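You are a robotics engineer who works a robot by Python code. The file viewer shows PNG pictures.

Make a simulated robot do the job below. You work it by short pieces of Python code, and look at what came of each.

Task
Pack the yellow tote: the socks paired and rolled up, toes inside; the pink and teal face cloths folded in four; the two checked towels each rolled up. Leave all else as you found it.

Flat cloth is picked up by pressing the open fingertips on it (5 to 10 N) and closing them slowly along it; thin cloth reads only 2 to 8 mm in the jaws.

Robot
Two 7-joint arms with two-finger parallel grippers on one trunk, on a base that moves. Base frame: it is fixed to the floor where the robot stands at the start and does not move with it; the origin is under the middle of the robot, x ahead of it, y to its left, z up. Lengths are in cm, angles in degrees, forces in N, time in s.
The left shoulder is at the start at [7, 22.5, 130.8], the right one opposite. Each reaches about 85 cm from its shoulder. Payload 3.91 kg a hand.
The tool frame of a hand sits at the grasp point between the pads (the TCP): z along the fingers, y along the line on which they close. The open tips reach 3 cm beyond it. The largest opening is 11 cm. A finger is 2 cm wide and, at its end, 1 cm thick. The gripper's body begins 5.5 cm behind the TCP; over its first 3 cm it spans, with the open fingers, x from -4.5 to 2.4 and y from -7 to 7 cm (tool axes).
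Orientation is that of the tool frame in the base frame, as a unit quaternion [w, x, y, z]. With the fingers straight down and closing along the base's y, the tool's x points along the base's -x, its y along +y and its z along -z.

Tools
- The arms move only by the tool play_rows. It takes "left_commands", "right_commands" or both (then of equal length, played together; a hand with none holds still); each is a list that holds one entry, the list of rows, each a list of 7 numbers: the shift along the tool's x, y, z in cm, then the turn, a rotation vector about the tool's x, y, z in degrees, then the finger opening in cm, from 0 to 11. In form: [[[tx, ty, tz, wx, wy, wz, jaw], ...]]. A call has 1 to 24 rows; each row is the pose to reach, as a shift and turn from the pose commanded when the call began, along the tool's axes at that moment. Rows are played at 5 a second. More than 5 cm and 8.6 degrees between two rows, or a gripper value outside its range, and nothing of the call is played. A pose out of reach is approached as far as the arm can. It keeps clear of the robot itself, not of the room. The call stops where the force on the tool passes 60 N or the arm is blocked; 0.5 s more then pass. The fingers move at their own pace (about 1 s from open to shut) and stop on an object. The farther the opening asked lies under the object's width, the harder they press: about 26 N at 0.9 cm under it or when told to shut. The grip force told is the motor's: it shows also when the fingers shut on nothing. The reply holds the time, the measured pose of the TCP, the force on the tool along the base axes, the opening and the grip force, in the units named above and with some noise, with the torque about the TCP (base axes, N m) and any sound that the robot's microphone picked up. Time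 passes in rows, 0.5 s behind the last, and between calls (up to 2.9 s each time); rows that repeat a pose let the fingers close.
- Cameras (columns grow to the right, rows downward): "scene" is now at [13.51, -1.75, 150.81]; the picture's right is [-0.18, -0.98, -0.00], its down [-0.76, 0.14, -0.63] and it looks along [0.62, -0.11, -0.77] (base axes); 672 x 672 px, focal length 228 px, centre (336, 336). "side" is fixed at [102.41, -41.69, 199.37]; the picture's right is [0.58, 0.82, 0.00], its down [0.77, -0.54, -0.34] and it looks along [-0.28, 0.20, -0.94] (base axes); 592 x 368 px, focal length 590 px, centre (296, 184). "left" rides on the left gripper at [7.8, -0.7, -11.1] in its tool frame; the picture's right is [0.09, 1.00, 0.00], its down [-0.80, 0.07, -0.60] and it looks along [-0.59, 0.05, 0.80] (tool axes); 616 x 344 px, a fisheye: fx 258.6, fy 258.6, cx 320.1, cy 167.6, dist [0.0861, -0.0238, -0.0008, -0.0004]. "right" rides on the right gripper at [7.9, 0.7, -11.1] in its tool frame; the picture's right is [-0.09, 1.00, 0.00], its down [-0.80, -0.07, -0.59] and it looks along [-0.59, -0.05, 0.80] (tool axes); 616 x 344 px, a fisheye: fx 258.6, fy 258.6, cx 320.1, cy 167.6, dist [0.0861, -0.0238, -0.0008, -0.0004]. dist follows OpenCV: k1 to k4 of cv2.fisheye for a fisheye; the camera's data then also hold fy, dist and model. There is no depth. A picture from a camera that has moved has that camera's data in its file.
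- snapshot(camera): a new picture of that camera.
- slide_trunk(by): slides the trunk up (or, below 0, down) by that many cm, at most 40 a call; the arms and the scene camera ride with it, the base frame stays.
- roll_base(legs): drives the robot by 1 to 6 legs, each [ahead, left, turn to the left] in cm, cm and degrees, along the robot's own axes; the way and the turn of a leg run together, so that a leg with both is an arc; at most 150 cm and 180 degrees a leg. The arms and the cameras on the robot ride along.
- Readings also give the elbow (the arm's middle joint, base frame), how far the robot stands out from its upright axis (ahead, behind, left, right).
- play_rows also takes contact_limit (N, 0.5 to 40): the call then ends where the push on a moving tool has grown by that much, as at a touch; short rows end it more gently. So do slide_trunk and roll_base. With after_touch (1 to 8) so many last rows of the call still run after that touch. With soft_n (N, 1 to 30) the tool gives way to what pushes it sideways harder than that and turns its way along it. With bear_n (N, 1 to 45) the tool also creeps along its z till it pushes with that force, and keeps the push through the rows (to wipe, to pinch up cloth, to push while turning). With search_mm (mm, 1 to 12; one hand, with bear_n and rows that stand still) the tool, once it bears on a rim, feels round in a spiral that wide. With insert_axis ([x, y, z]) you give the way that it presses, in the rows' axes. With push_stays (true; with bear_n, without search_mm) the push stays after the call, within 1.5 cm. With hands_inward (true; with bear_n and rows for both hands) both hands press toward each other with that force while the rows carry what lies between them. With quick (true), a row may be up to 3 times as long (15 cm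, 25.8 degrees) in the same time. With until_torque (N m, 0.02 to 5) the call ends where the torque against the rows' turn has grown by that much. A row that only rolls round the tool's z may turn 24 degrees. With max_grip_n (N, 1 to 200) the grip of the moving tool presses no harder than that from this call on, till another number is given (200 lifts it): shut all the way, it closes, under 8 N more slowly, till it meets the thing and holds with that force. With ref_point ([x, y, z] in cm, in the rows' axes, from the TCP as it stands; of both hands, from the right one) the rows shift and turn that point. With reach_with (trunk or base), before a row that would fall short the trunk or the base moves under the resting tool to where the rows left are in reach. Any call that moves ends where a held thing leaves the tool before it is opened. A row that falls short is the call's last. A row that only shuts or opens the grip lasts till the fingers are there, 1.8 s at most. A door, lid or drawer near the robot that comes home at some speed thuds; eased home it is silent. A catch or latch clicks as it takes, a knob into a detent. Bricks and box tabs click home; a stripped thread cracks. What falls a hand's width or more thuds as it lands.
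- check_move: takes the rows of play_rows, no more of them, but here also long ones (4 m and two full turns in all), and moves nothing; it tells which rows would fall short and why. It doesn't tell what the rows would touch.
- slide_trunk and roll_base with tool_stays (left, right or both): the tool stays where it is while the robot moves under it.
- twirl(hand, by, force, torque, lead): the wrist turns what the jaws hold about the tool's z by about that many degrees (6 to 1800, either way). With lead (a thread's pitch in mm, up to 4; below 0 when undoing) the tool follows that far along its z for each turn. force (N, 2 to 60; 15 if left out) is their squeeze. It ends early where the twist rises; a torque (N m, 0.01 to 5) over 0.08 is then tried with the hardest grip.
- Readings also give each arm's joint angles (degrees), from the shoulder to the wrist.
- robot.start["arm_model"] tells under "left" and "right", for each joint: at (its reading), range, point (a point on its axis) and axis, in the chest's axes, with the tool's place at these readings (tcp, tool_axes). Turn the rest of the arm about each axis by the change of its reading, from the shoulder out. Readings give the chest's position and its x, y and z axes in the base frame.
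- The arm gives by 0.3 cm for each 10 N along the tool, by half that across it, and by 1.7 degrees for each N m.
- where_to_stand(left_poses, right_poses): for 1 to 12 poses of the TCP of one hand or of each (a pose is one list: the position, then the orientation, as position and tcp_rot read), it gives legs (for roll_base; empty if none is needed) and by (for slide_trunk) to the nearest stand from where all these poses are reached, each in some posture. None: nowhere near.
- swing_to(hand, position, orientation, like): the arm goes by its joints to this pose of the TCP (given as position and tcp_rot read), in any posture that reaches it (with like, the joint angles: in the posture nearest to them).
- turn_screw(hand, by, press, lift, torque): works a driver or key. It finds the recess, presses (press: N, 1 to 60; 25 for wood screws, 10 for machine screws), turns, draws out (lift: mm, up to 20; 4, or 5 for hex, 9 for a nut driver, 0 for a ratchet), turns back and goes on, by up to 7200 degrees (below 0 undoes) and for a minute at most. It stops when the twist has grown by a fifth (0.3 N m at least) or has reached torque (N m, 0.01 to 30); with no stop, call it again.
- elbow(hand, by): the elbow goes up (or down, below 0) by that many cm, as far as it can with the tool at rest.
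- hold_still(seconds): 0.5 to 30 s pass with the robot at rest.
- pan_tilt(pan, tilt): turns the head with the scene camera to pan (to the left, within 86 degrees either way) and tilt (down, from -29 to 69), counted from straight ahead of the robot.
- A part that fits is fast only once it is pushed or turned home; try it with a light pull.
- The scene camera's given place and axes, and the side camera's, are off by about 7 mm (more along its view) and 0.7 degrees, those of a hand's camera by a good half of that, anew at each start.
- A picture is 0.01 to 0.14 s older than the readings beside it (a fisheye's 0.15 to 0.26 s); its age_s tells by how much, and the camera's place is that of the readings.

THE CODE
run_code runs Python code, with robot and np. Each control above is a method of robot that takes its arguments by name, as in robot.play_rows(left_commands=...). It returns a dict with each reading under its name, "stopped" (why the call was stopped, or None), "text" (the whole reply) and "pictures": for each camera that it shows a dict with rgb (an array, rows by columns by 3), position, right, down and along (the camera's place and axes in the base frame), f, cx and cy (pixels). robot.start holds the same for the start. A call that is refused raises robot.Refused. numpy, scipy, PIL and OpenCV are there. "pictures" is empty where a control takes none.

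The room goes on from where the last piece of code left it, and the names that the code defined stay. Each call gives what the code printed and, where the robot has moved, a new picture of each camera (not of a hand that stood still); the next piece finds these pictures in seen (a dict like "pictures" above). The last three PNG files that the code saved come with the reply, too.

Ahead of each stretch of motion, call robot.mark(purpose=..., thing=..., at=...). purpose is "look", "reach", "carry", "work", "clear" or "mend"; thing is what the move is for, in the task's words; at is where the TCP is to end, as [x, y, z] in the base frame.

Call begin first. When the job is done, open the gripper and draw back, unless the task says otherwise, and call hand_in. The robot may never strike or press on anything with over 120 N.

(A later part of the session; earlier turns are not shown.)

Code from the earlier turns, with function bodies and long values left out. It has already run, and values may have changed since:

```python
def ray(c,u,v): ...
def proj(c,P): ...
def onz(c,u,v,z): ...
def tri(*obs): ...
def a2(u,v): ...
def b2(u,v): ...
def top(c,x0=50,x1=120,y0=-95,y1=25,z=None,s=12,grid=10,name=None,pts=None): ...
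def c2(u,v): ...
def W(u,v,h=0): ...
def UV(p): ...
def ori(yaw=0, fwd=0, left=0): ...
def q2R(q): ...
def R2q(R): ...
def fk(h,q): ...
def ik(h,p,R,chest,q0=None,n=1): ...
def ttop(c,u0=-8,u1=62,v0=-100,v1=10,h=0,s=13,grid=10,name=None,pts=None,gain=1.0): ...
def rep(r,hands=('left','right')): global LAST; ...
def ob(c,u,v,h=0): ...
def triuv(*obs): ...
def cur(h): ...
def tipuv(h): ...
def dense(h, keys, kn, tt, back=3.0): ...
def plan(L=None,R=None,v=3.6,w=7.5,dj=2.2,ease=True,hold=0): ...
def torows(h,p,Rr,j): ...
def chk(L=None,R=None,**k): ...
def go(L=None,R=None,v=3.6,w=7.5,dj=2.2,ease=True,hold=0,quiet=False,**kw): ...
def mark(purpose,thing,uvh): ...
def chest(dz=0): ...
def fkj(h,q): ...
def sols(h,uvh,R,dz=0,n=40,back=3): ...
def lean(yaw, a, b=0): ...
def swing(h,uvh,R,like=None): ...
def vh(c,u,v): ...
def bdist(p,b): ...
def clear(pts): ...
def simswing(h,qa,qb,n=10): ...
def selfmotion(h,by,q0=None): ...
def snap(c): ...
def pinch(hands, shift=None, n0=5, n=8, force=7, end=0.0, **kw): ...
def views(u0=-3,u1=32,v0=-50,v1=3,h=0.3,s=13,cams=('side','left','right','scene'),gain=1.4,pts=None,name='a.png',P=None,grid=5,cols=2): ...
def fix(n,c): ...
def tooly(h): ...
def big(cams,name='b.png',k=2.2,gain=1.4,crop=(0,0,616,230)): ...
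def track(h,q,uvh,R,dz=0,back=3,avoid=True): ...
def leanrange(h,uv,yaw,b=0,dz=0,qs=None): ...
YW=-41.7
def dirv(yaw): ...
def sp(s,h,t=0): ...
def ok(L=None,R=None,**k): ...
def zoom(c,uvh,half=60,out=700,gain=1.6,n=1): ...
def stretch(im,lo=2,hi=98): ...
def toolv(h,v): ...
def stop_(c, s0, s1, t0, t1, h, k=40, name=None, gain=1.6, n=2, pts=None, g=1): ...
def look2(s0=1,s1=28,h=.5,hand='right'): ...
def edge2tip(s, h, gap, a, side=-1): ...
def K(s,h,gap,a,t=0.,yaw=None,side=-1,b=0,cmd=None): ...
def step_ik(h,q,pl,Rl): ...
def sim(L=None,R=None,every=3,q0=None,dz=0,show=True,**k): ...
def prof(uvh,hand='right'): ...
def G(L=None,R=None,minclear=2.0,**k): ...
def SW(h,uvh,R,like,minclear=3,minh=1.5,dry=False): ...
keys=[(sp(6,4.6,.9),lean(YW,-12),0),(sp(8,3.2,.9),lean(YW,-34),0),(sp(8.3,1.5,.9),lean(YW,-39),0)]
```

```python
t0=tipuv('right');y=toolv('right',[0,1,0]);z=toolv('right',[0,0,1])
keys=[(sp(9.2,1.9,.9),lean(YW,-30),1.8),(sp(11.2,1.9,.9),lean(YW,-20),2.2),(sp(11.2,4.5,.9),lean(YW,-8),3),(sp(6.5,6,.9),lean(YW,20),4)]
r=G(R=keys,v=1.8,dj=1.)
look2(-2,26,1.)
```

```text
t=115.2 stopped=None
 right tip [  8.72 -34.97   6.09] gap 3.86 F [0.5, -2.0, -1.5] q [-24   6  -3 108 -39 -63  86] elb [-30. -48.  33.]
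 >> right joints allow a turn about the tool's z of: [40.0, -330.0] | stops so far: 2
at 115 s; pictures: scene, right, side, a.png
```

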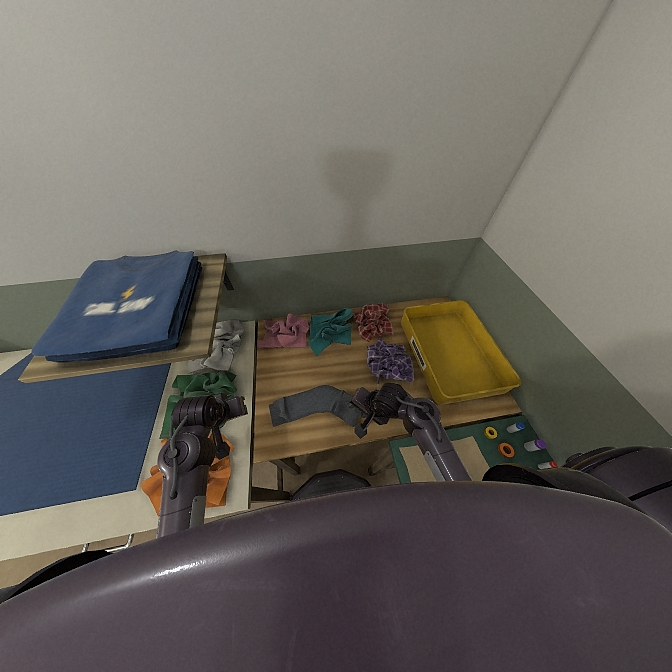

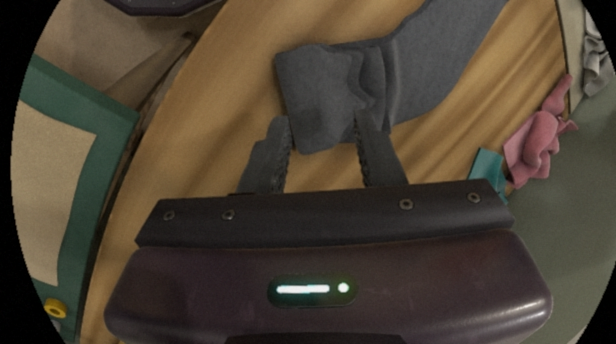

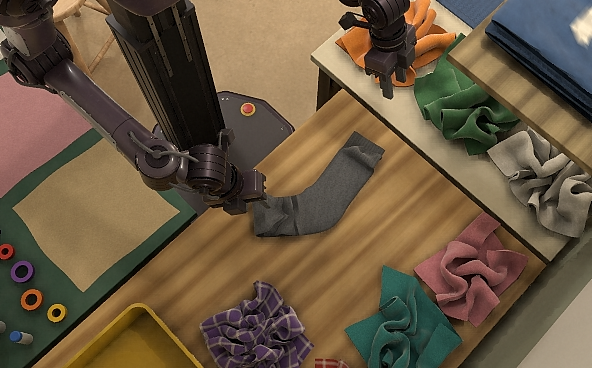

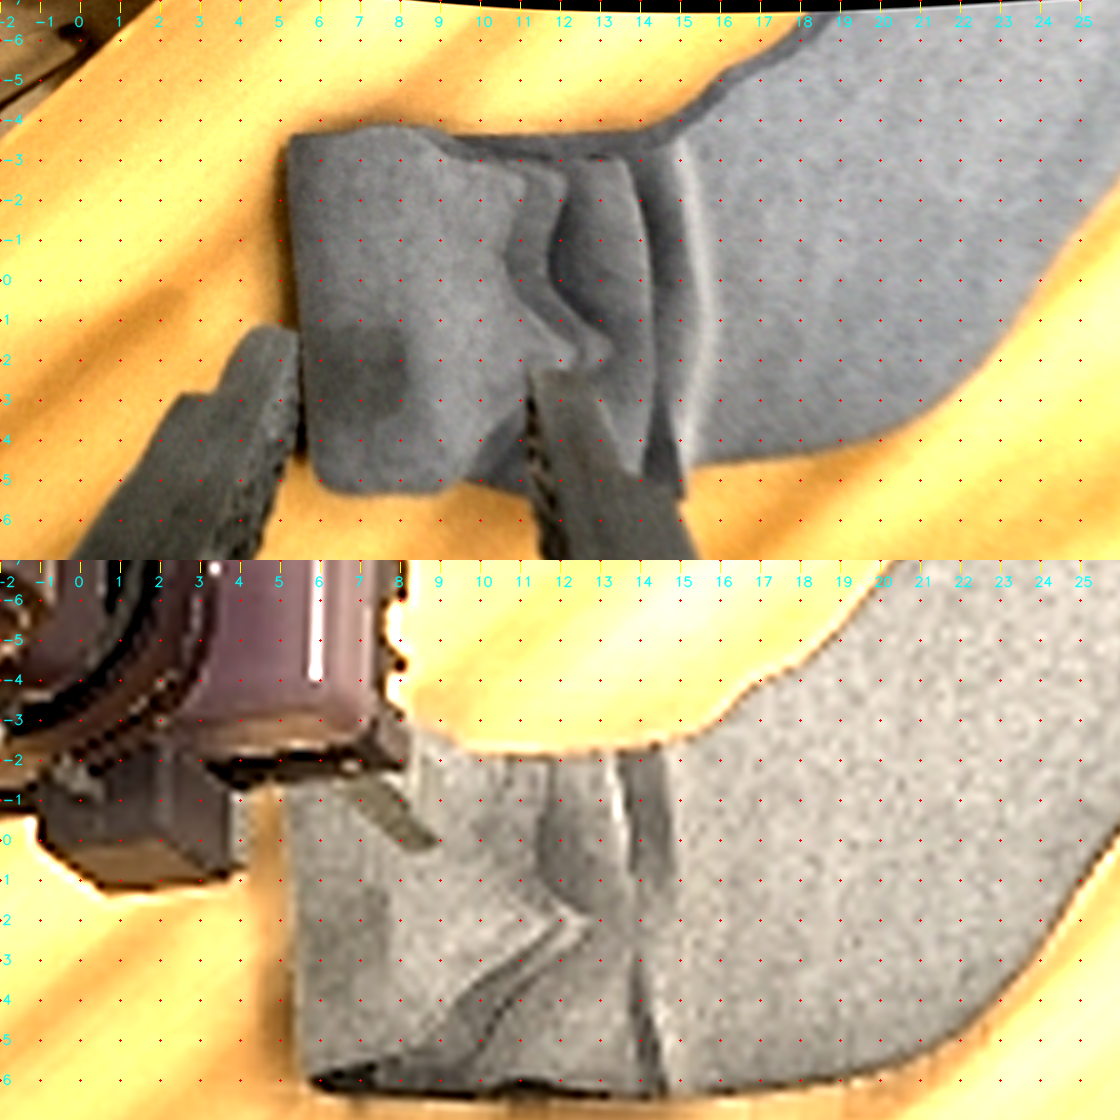

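```python
YW2=YW+3
keys=[K(4.9,3.4,7.6,4,.4,YW2),K(4.8,.62,7.6,0,.4,YW2)]
r=G(R=keys,v=1.8,quiet=True)
r=G(R=[K(5.2,.62,1.0,0,.4,YW2),K(5.2,.62,1.0,0,.4,YW2,cmd=0)],v=.6,dj=1.,hold=2,ease=False,max_grip_n=12)
prof(sp(6,1,-1))
```

```text
t=121.4 stopped=None
 right tip [  7.91 -35.28   0.58] gap 0.90 F [-0.8, -0.3, 0.2] q [-11  10 -18  93 -30 -78  87] elb [-23. -49.  31.]
 >> right joints allow a turn about the tool's z of: [160.0, -360.0] | stops so far: 2
at 121 s; pictures: scene, right, side, a.png
```

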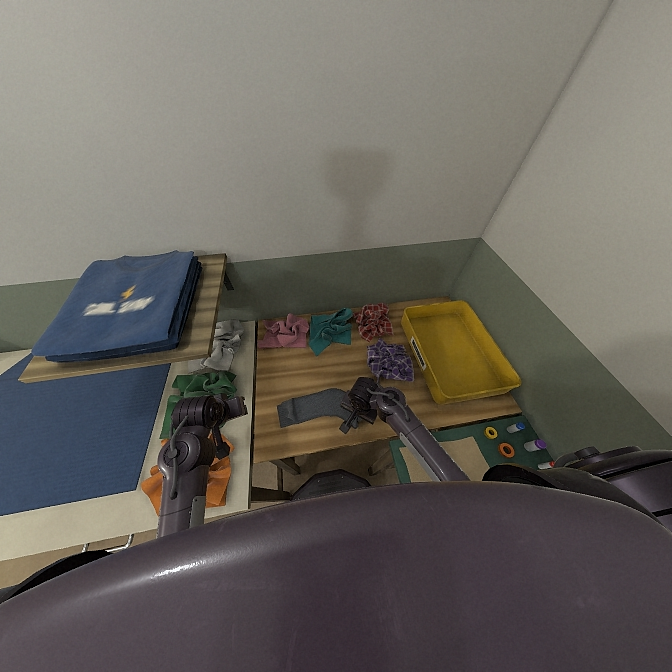

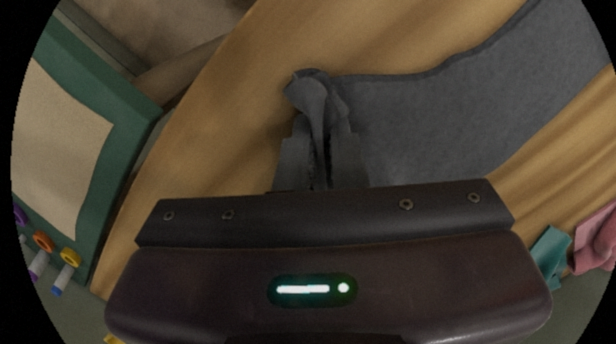

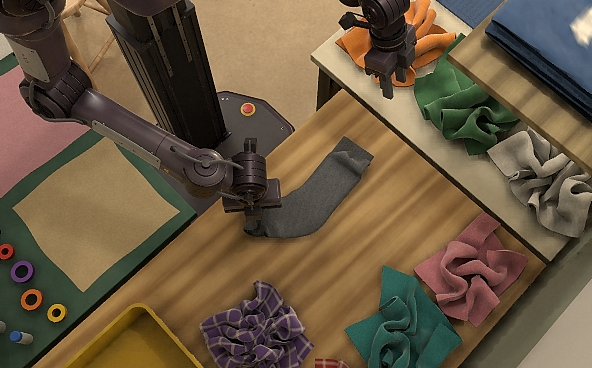

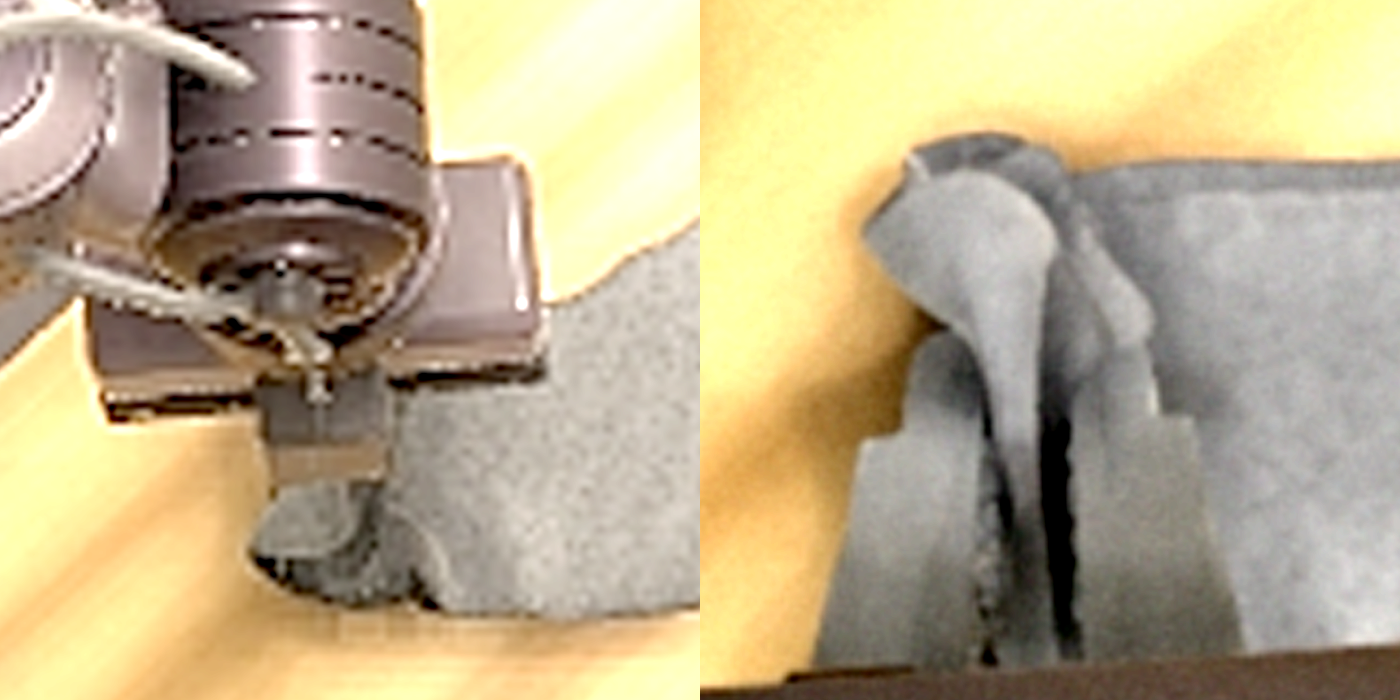

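```python
c0=sp(5.75,0,.4)
keys=[(c0+[0,0,.65],None,2.4),(c0+[0,0,2.25],None,2.4)]
r=G(R=keys,v=.9,dj=.8,quiet=True)
r=G(R=[(None,None,0)],dj=.8,hold=2,ease=False)
prof(sp(6,1,-1))
```

```text
t=125.4 stopped=None
 right tip [  7.88 -35.29   2.19] gap 0.75 F [-0.9, -1.2, -1.9] q [-12   8 -16  96 -31 -81  87] elb [-24. -49.  31.]
 >> right joints allow a turn about the tool's z of: [170.0, -360.0] | stops so far: 2
at 125 s; pictures: scene, right, side, a.png
```

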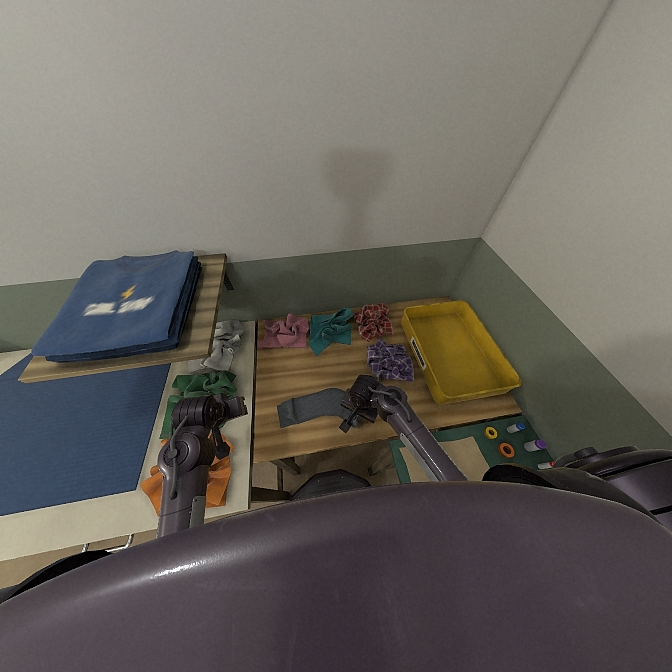

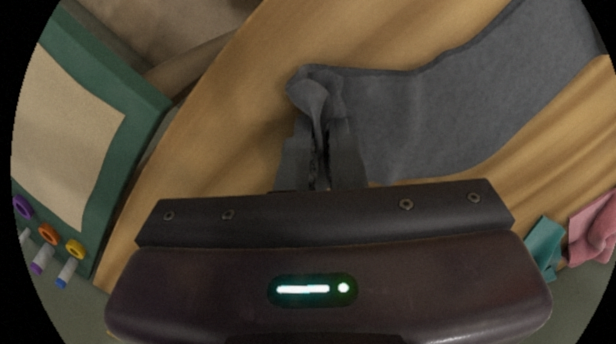

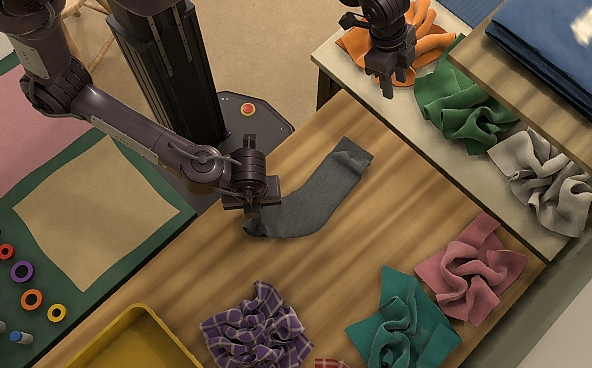

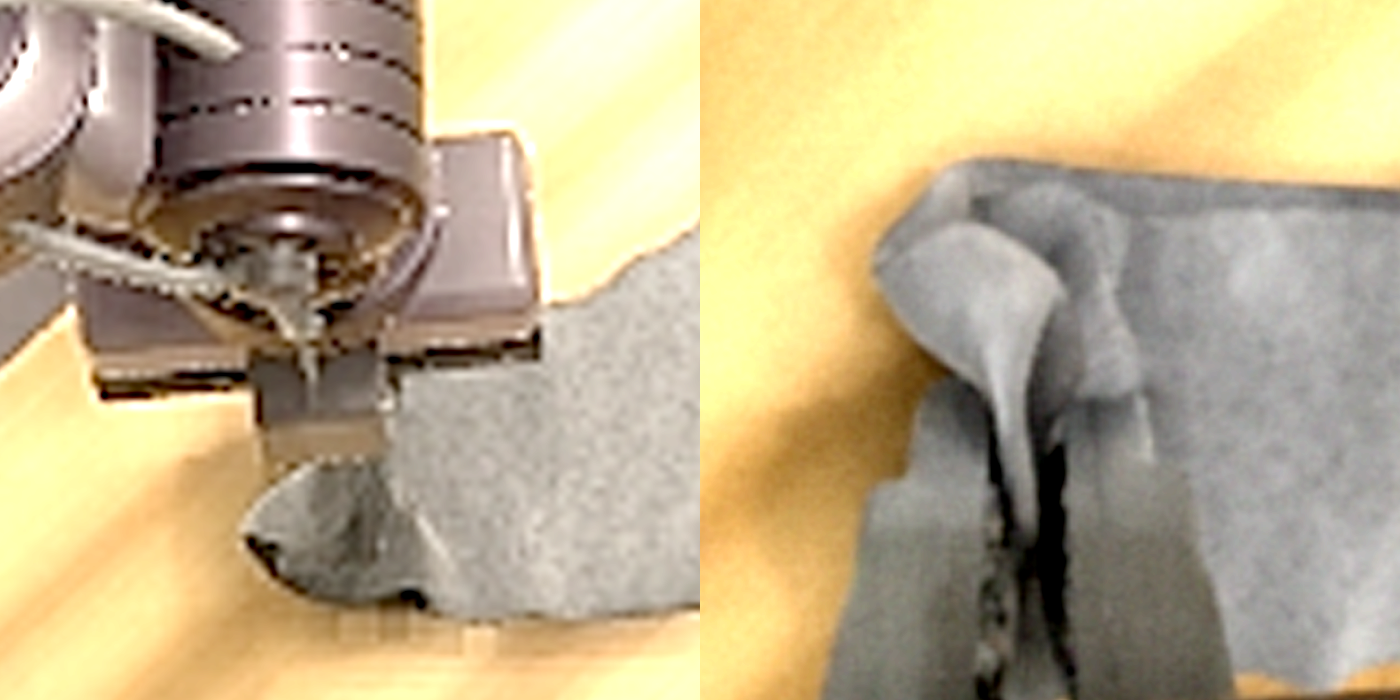

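```python
r=G(R=[(sp(5.2,4.2,.4),lean(YW2,0),0),(sp(6.5,5.6,.4),lean(YW2,-14),0)],v=1.4,w=6)
prof(sp(6,2,-1))
```

```text
t=126.9 stopped=None
 right tip [  8.4  -34.72   5.67] gap 0.75 F [-1.4, -0.4, -1.1] q [  -4    4  -20   92  -29 -101   88] elb [-20. -46.  31.]
 >> right joints allow a turn about the tool's z of: [160.0, -60.0] | stops so far: 2
at 127 s; pictures: scene, right, side, a.png
```

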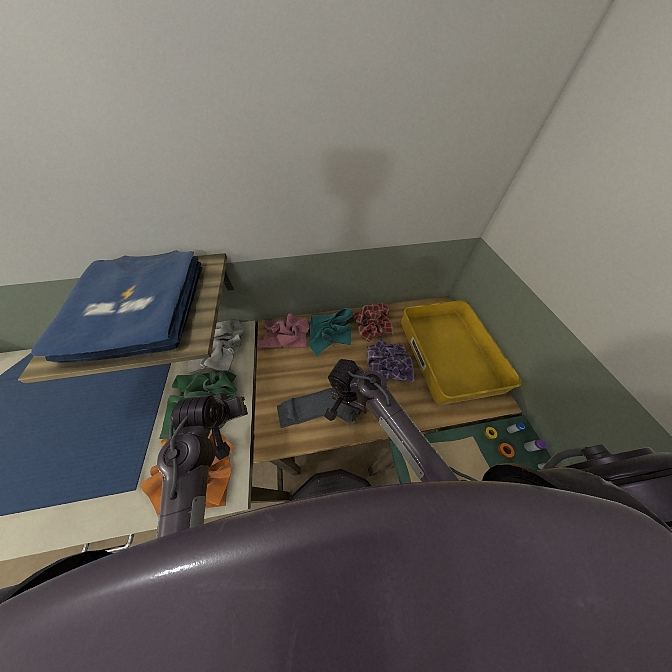

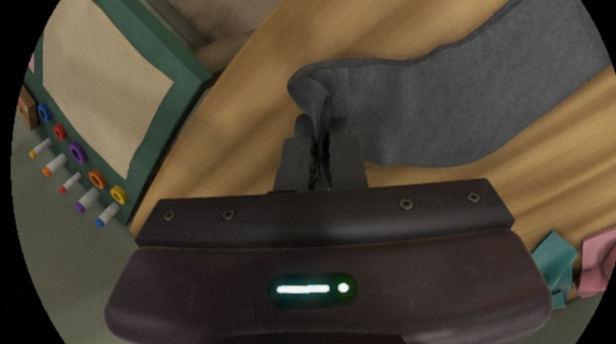

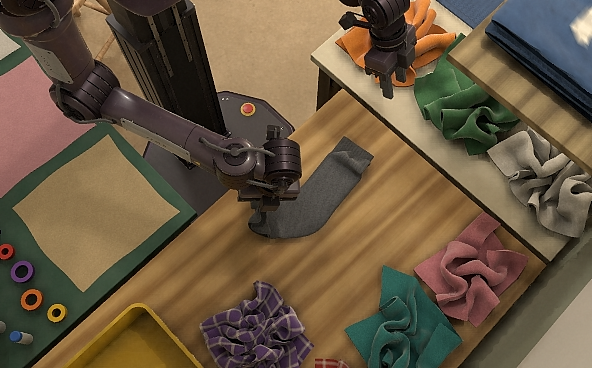

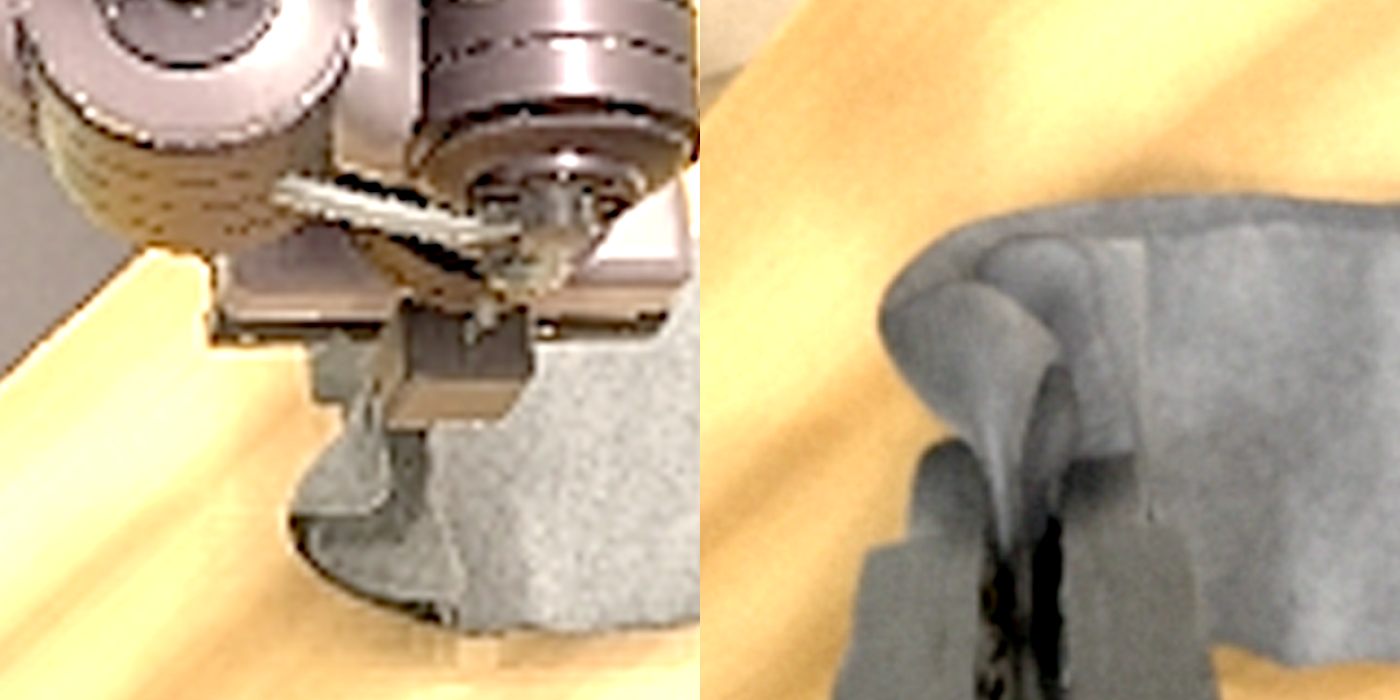

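```python
r=G(R=[(sp(8.2,4.5,.4),lean(YW2,-30),0),(sp(9.8,2.3,.4),lean(YW2,-38),0)],v=1.3,w=6)
prof(sp(8,2,-1))
```

```text
t=129.2 stopped=None
 right tip [ 10.68 -32.26   2.2 ] gap 0.75 F [-2.1, -1.5, 0.6] q [  20   -6  -33   50  -21 -108   92] elb [ -8. -41.  34.]
 >> right joints allow a turn about the tool's z of: [130.0, -50.0] | stops so far: 2
at 129 s; pictures: scene, right, side, a.png
```

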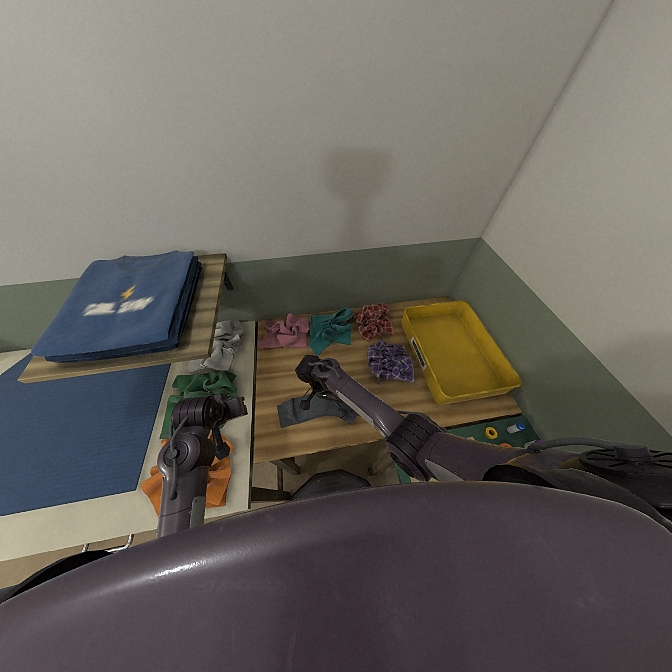

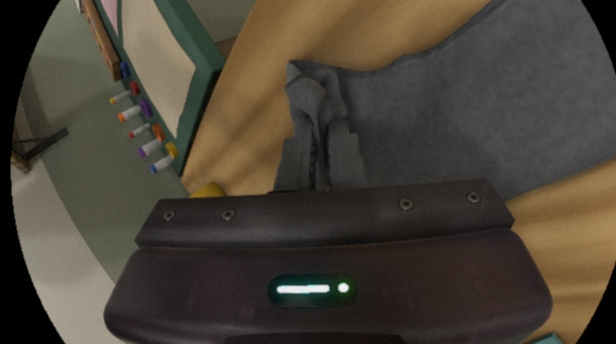

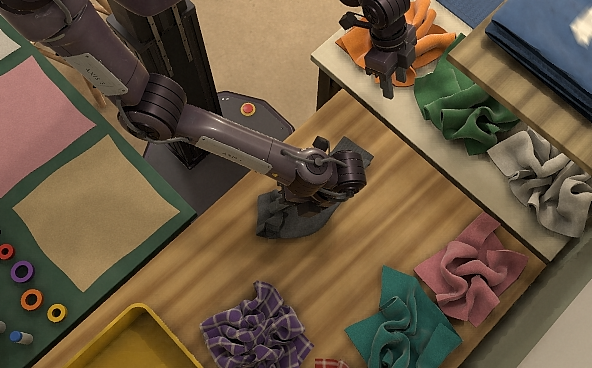

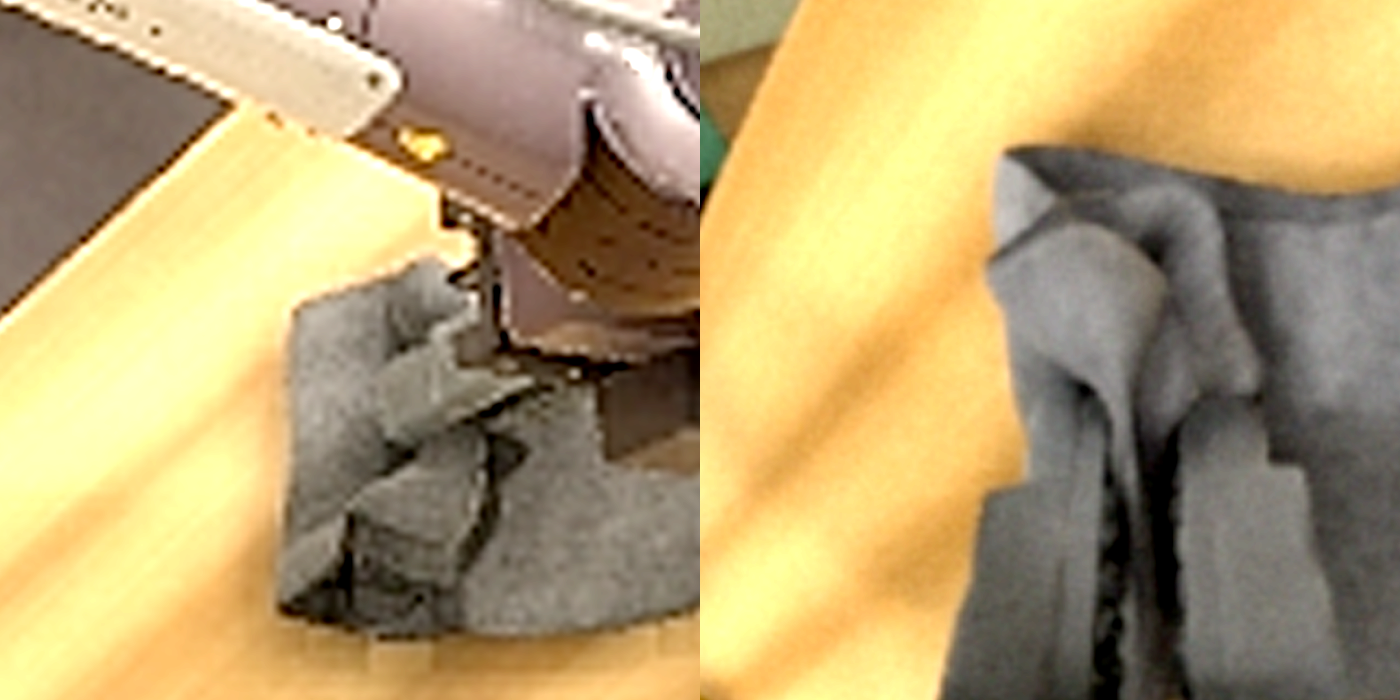

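```python
t0=tipuv('right');y=toolv('right',[0,1,0]);z=toolv('right',[0,0,1])
keys=[(t0+.3*y+[0,0,.3],lean(YW2,-34),2.2),(t0+.3*y-3*z+[0,0,.8],lean(YW2,-22),2.8),(sp(8,7,.4),lean(YW2,15),4.5)]
r=G(R=keys,v=1.8,dj=1.)
look2(-2,26,1.5)
```

```text
t=132.0 stopped=None
 right tip [  9.45 -33.69   7.02] gap 4.55 F [-1.0, -0.5, -0.9] q [-20   1  -4 107 -40 -73  83] elb [-28. -46.  32.]
 >> right joints allow a turn about the tool's z of: [60.0, -360.0] | stops so far: 2
at 132 s; pictures: scene, right, side, a.png
```

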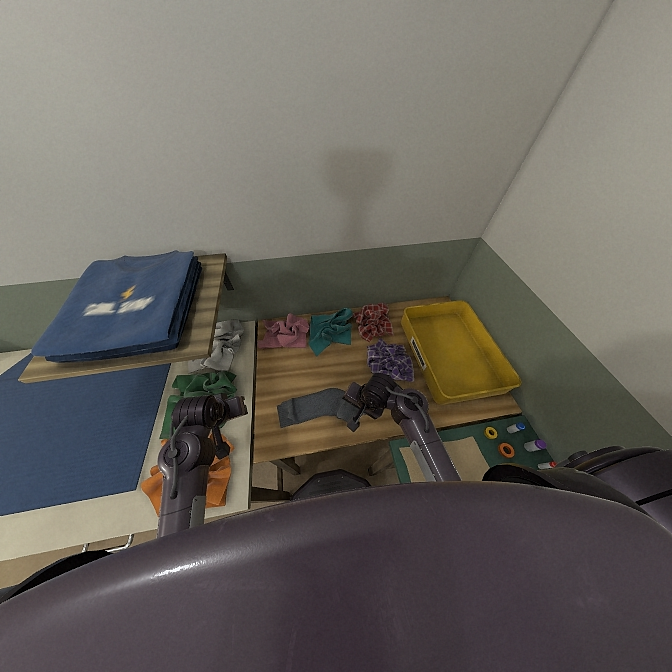

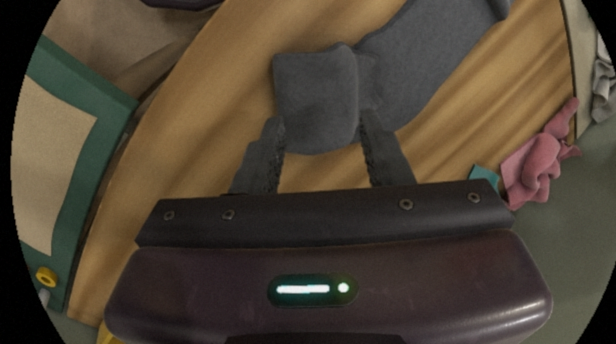

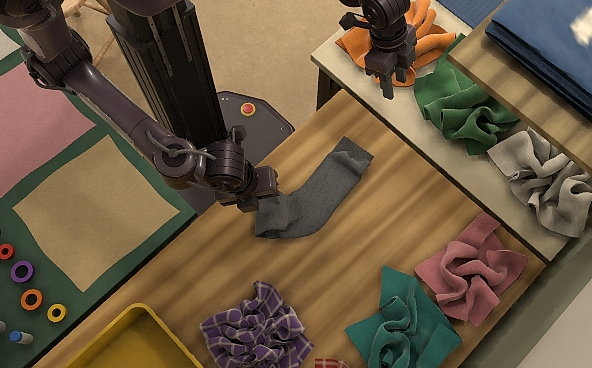

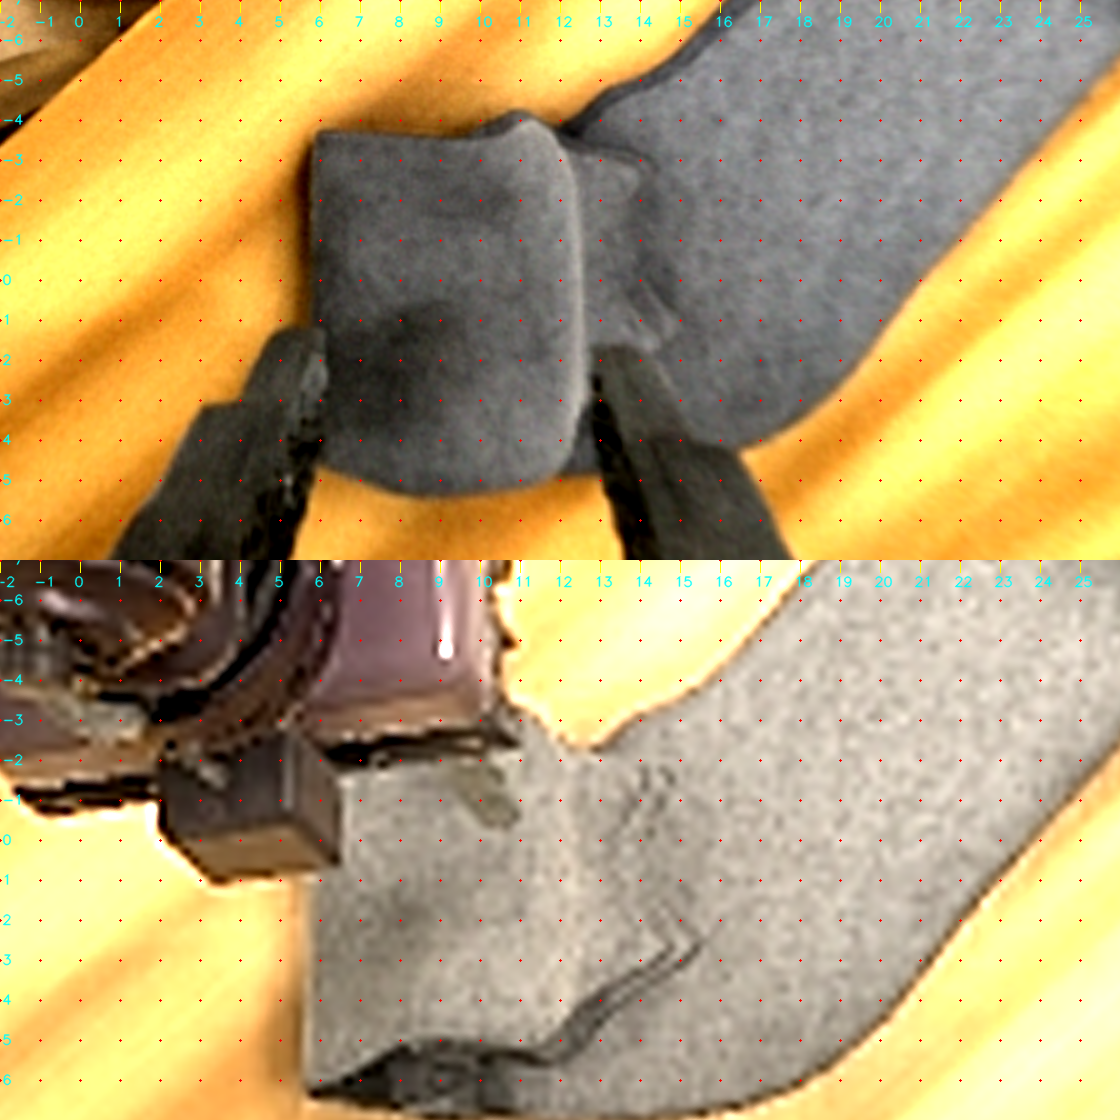

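```python
keys=[K(13.2,4,4.4,-14,.6,YW2,1),K(13.0,1.55,4.4,-20,.6,YW2,1)]
r=G(R=keys,v=1.8,quiet=True)
r=G(R=[K(10.2,1.55,.8,-20,.6,YW2,1),K(10.2,1.55,.8,-20,.6,YW2,1,cmd=0)],v=.6,dj=.9,hold=2,ease=False,max_grip_n=25)
prof(sp(9,2,-1))
```

```text
t=135.4 stopped=None
 right tip [ 10.77 -32.27   1.61] gap 0.49 F [-1.3, 0.2, 1.1] q [  8   1 -28  72 -26 -98  92] elb [-14. -45.  31.]
 >> right joints allow a turn about the tool's z of: [170.0, -90.0] | stops so far: 2
at 135 s; pictures: scene, right, side, a.png
```

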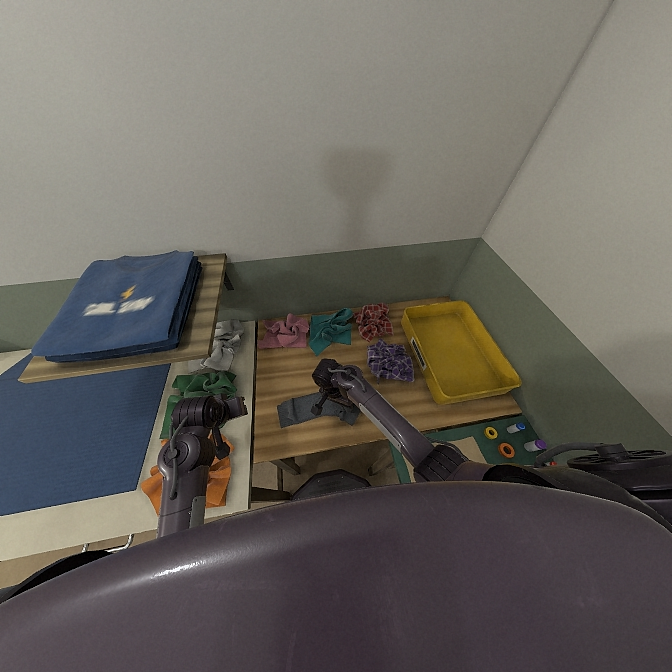

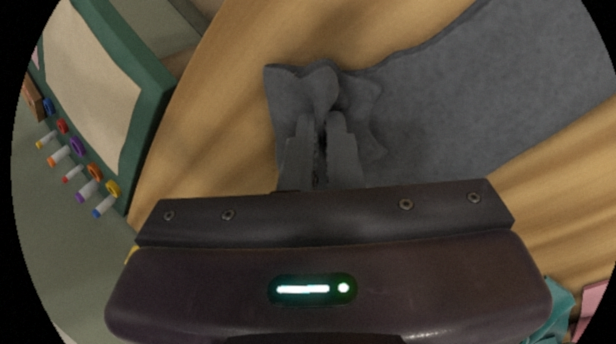

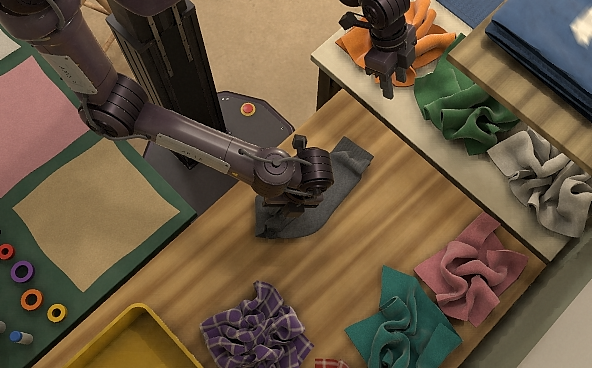

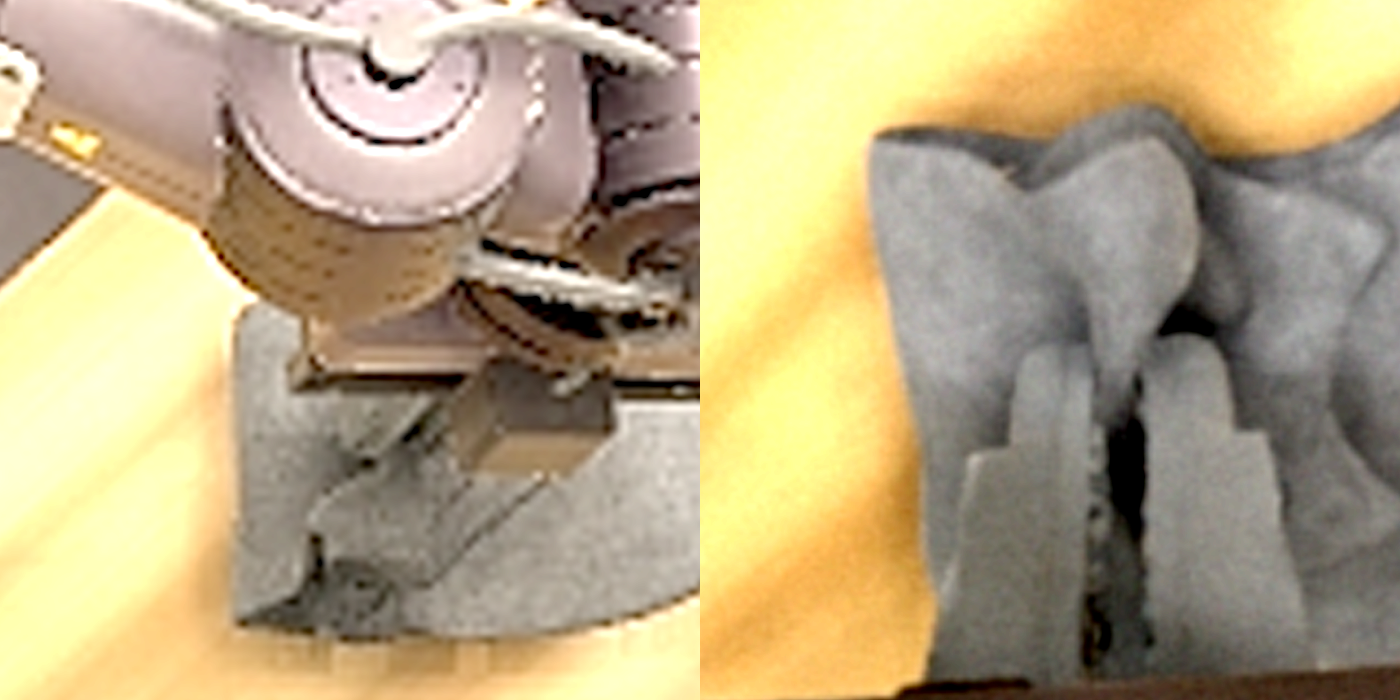

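```python
keys=[(sp(7,2.6,.6),lean(YW2,0),0),(sp(3.2,2.2,.6),lean(YW2,25),0),(sp(2.2,1.6,.6),lean(YW2,32),0)]
r=G(R=keys,v=1.5,w=6.5)
look2(-4,22,.8)
```

```text
t=137.7 stopped=None
 right tip [  5.69 -38.15   1.63] gap 0.46 F [0.2, 0.6, 0.1] q [-30  13   2 101 -43 -35  82] elb [-33. -52.  35.]
 >> right joints allow a turn about the tool's z of: [70.0, -300.0] | stops so far: 2
at 138 s; pictures: scene, right, side, a.png
```

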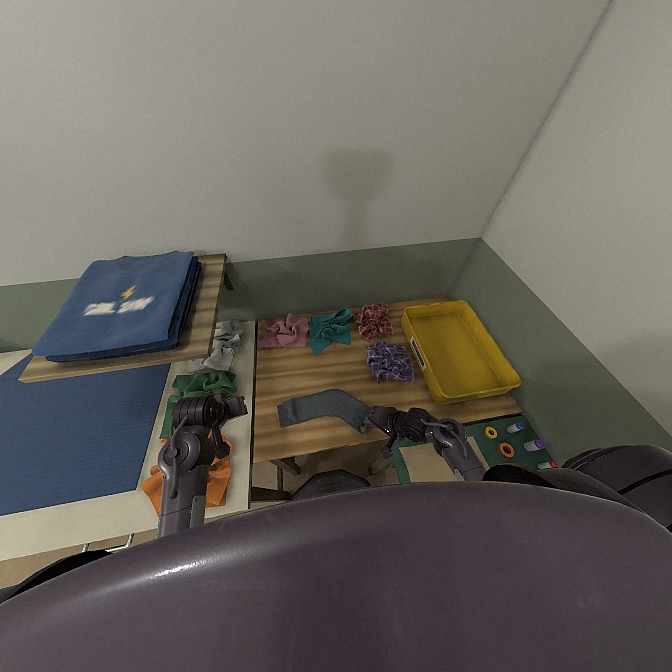

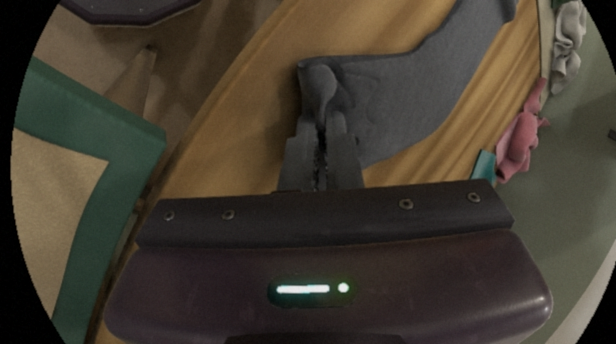

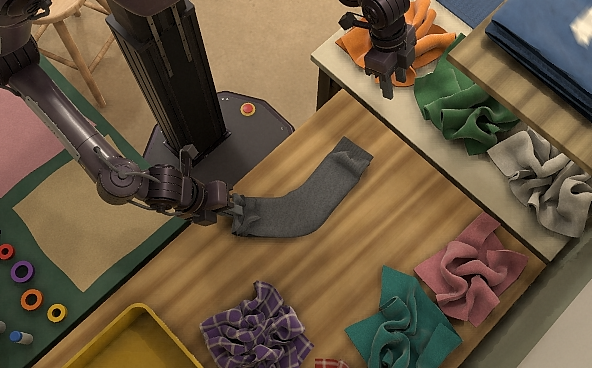

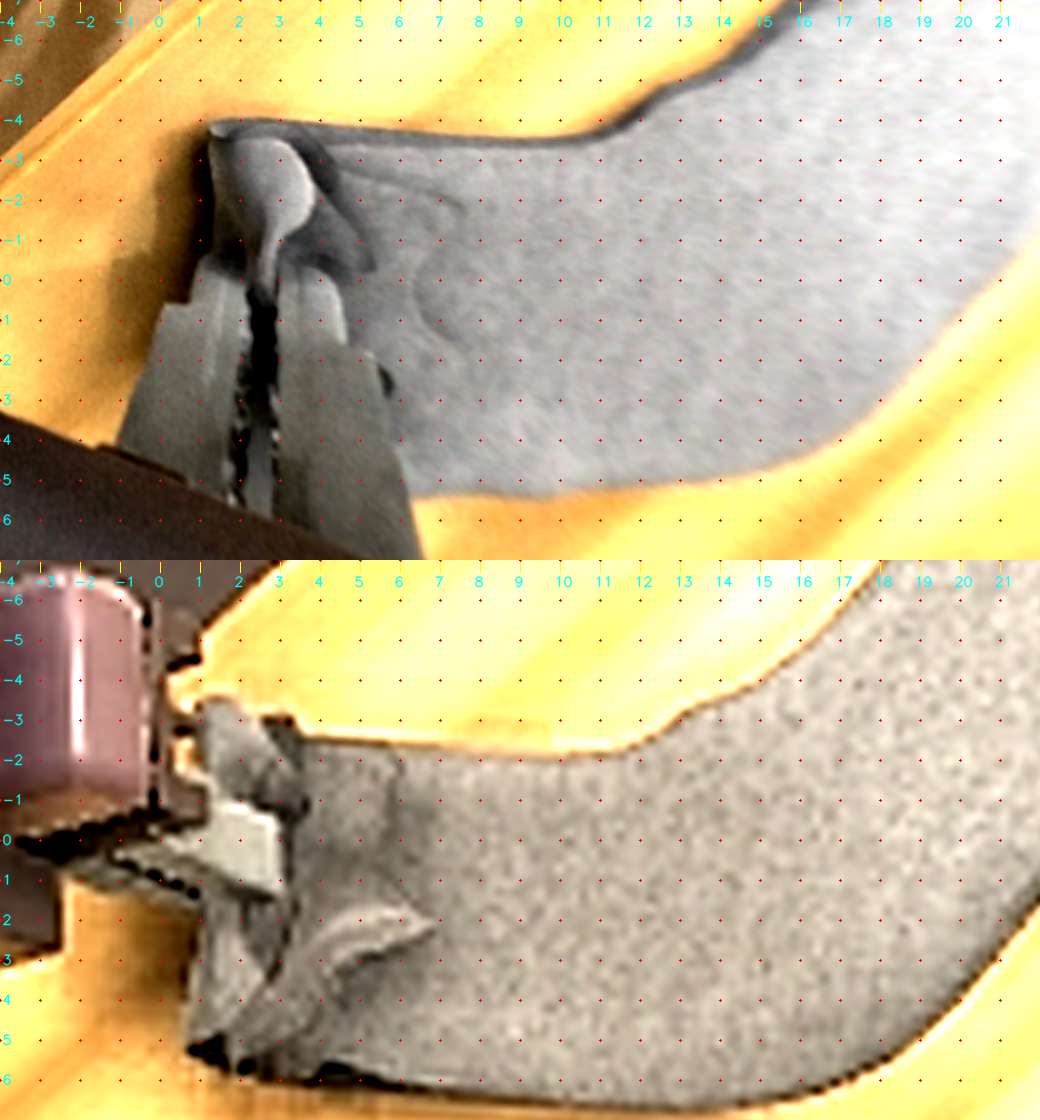

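```python
keys=[(sp(3.0,3.5,.6),lean(YW2,16),0),(sp(5.6,4.7,.6),lean(YW2,-12),0),(sp(8.2,3.8,.6),lean(YW2,-32),0),(sp(9.2,2.4,.6),lean(YW2,-38),0)]
r=G(R=keys,v=1.4,w=6)
prof(sp(8,2,-1))
```

```text
t=141.0 stopped=None
 right tip [ 10.41 -32.7    2.46] gap 0.41 F [-1.1, -0.6, 0.8] q [  19   -6  -30   52  -28 -109   97] elb [ -8. -41.  33.]
 >> right joints allow a turn about the tool's z of: [140.0, -50.0] | stops so far: 2
at 141 s; pictures: scene, right, side, a.png
```

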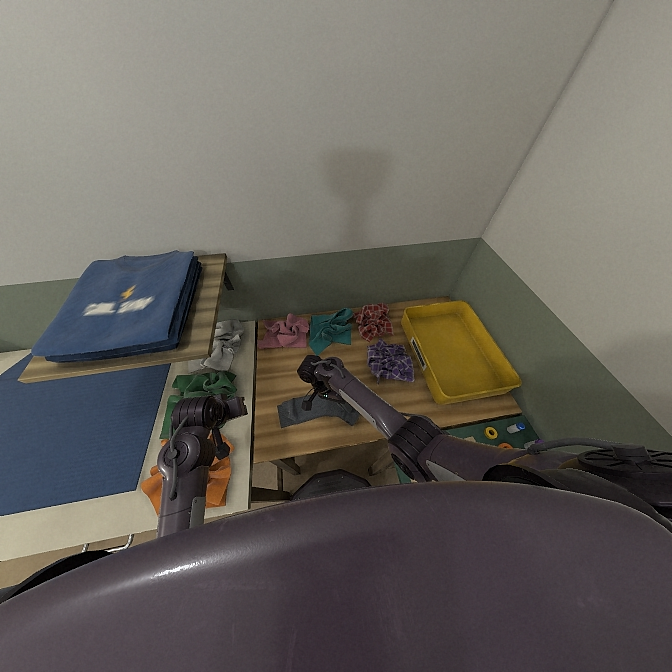

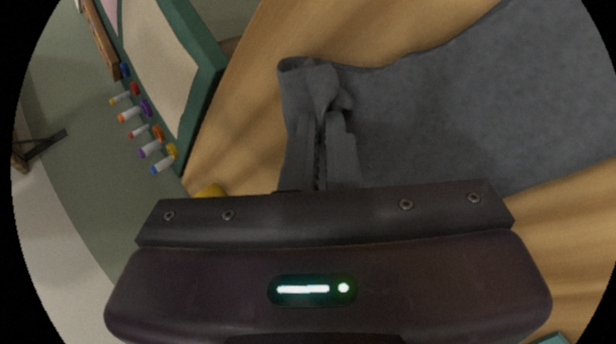

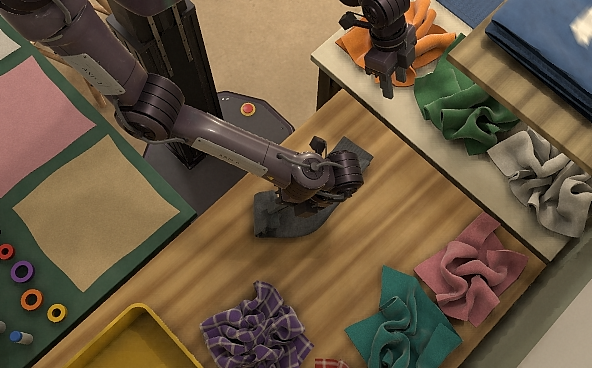

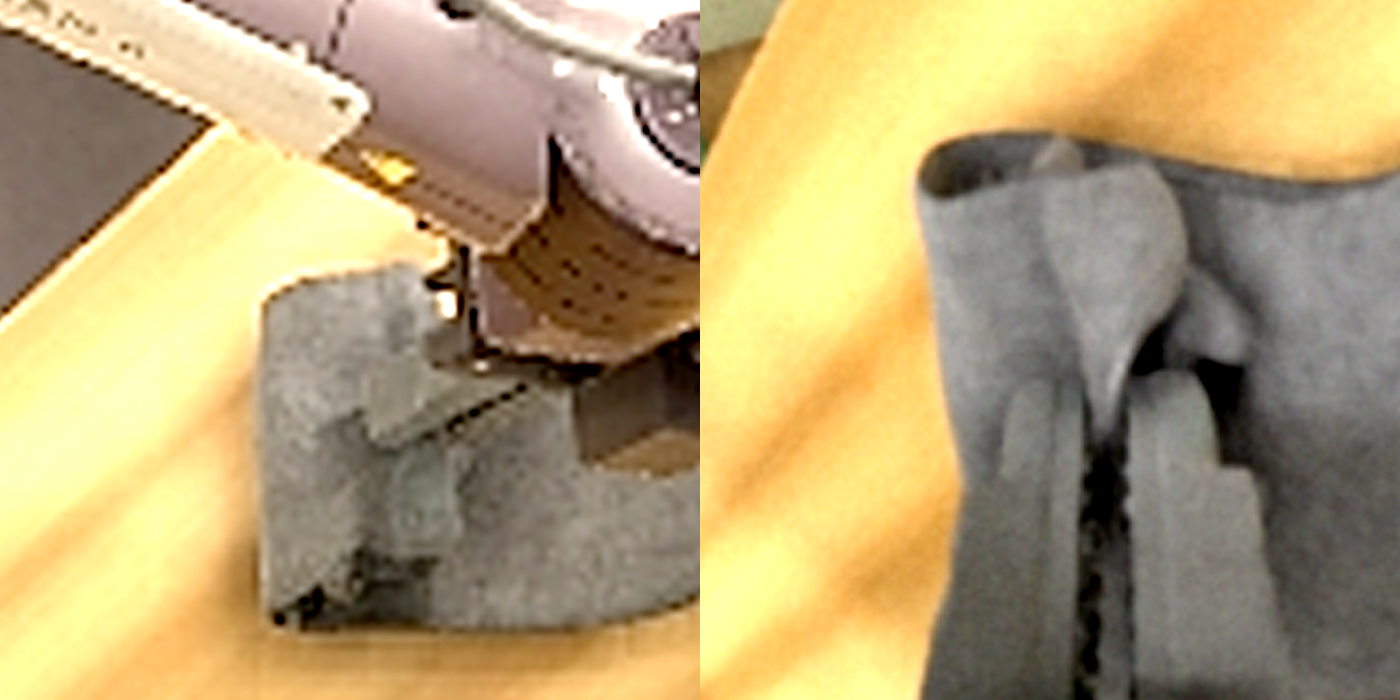

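```python
keys=[K(9.7,1.9,.4,-36,.6,YW2,-1,cmd=0),K(9.7,1.75,1.6,-18,.6,YW2,-1),K(9.9,1.6,3.4,-6,.6,YW2,-1),K(9.9,4.6,3.6,2,.6,YW2,-1),K(5.5,5.4,4.2,20,.6,YW2,-1)]
r=G(R=keys,v=1.4,w=6,dj=.8)
look2(-2,24,1.5)
```

```text
t=144.8 stopped=None
 right tip [  9.23 -34.13   6.05] gap 4.03 F [1.4, 0.1, -1.4] q [-20   9  -5 106 -47 -62  93] elb [-28. -49.  32.]
 >> right joints allow a turn about the tool's z of: [50.0, -330.0] | stops so far: 2
at 145 s; pictures: scene, right, side, a.png
```

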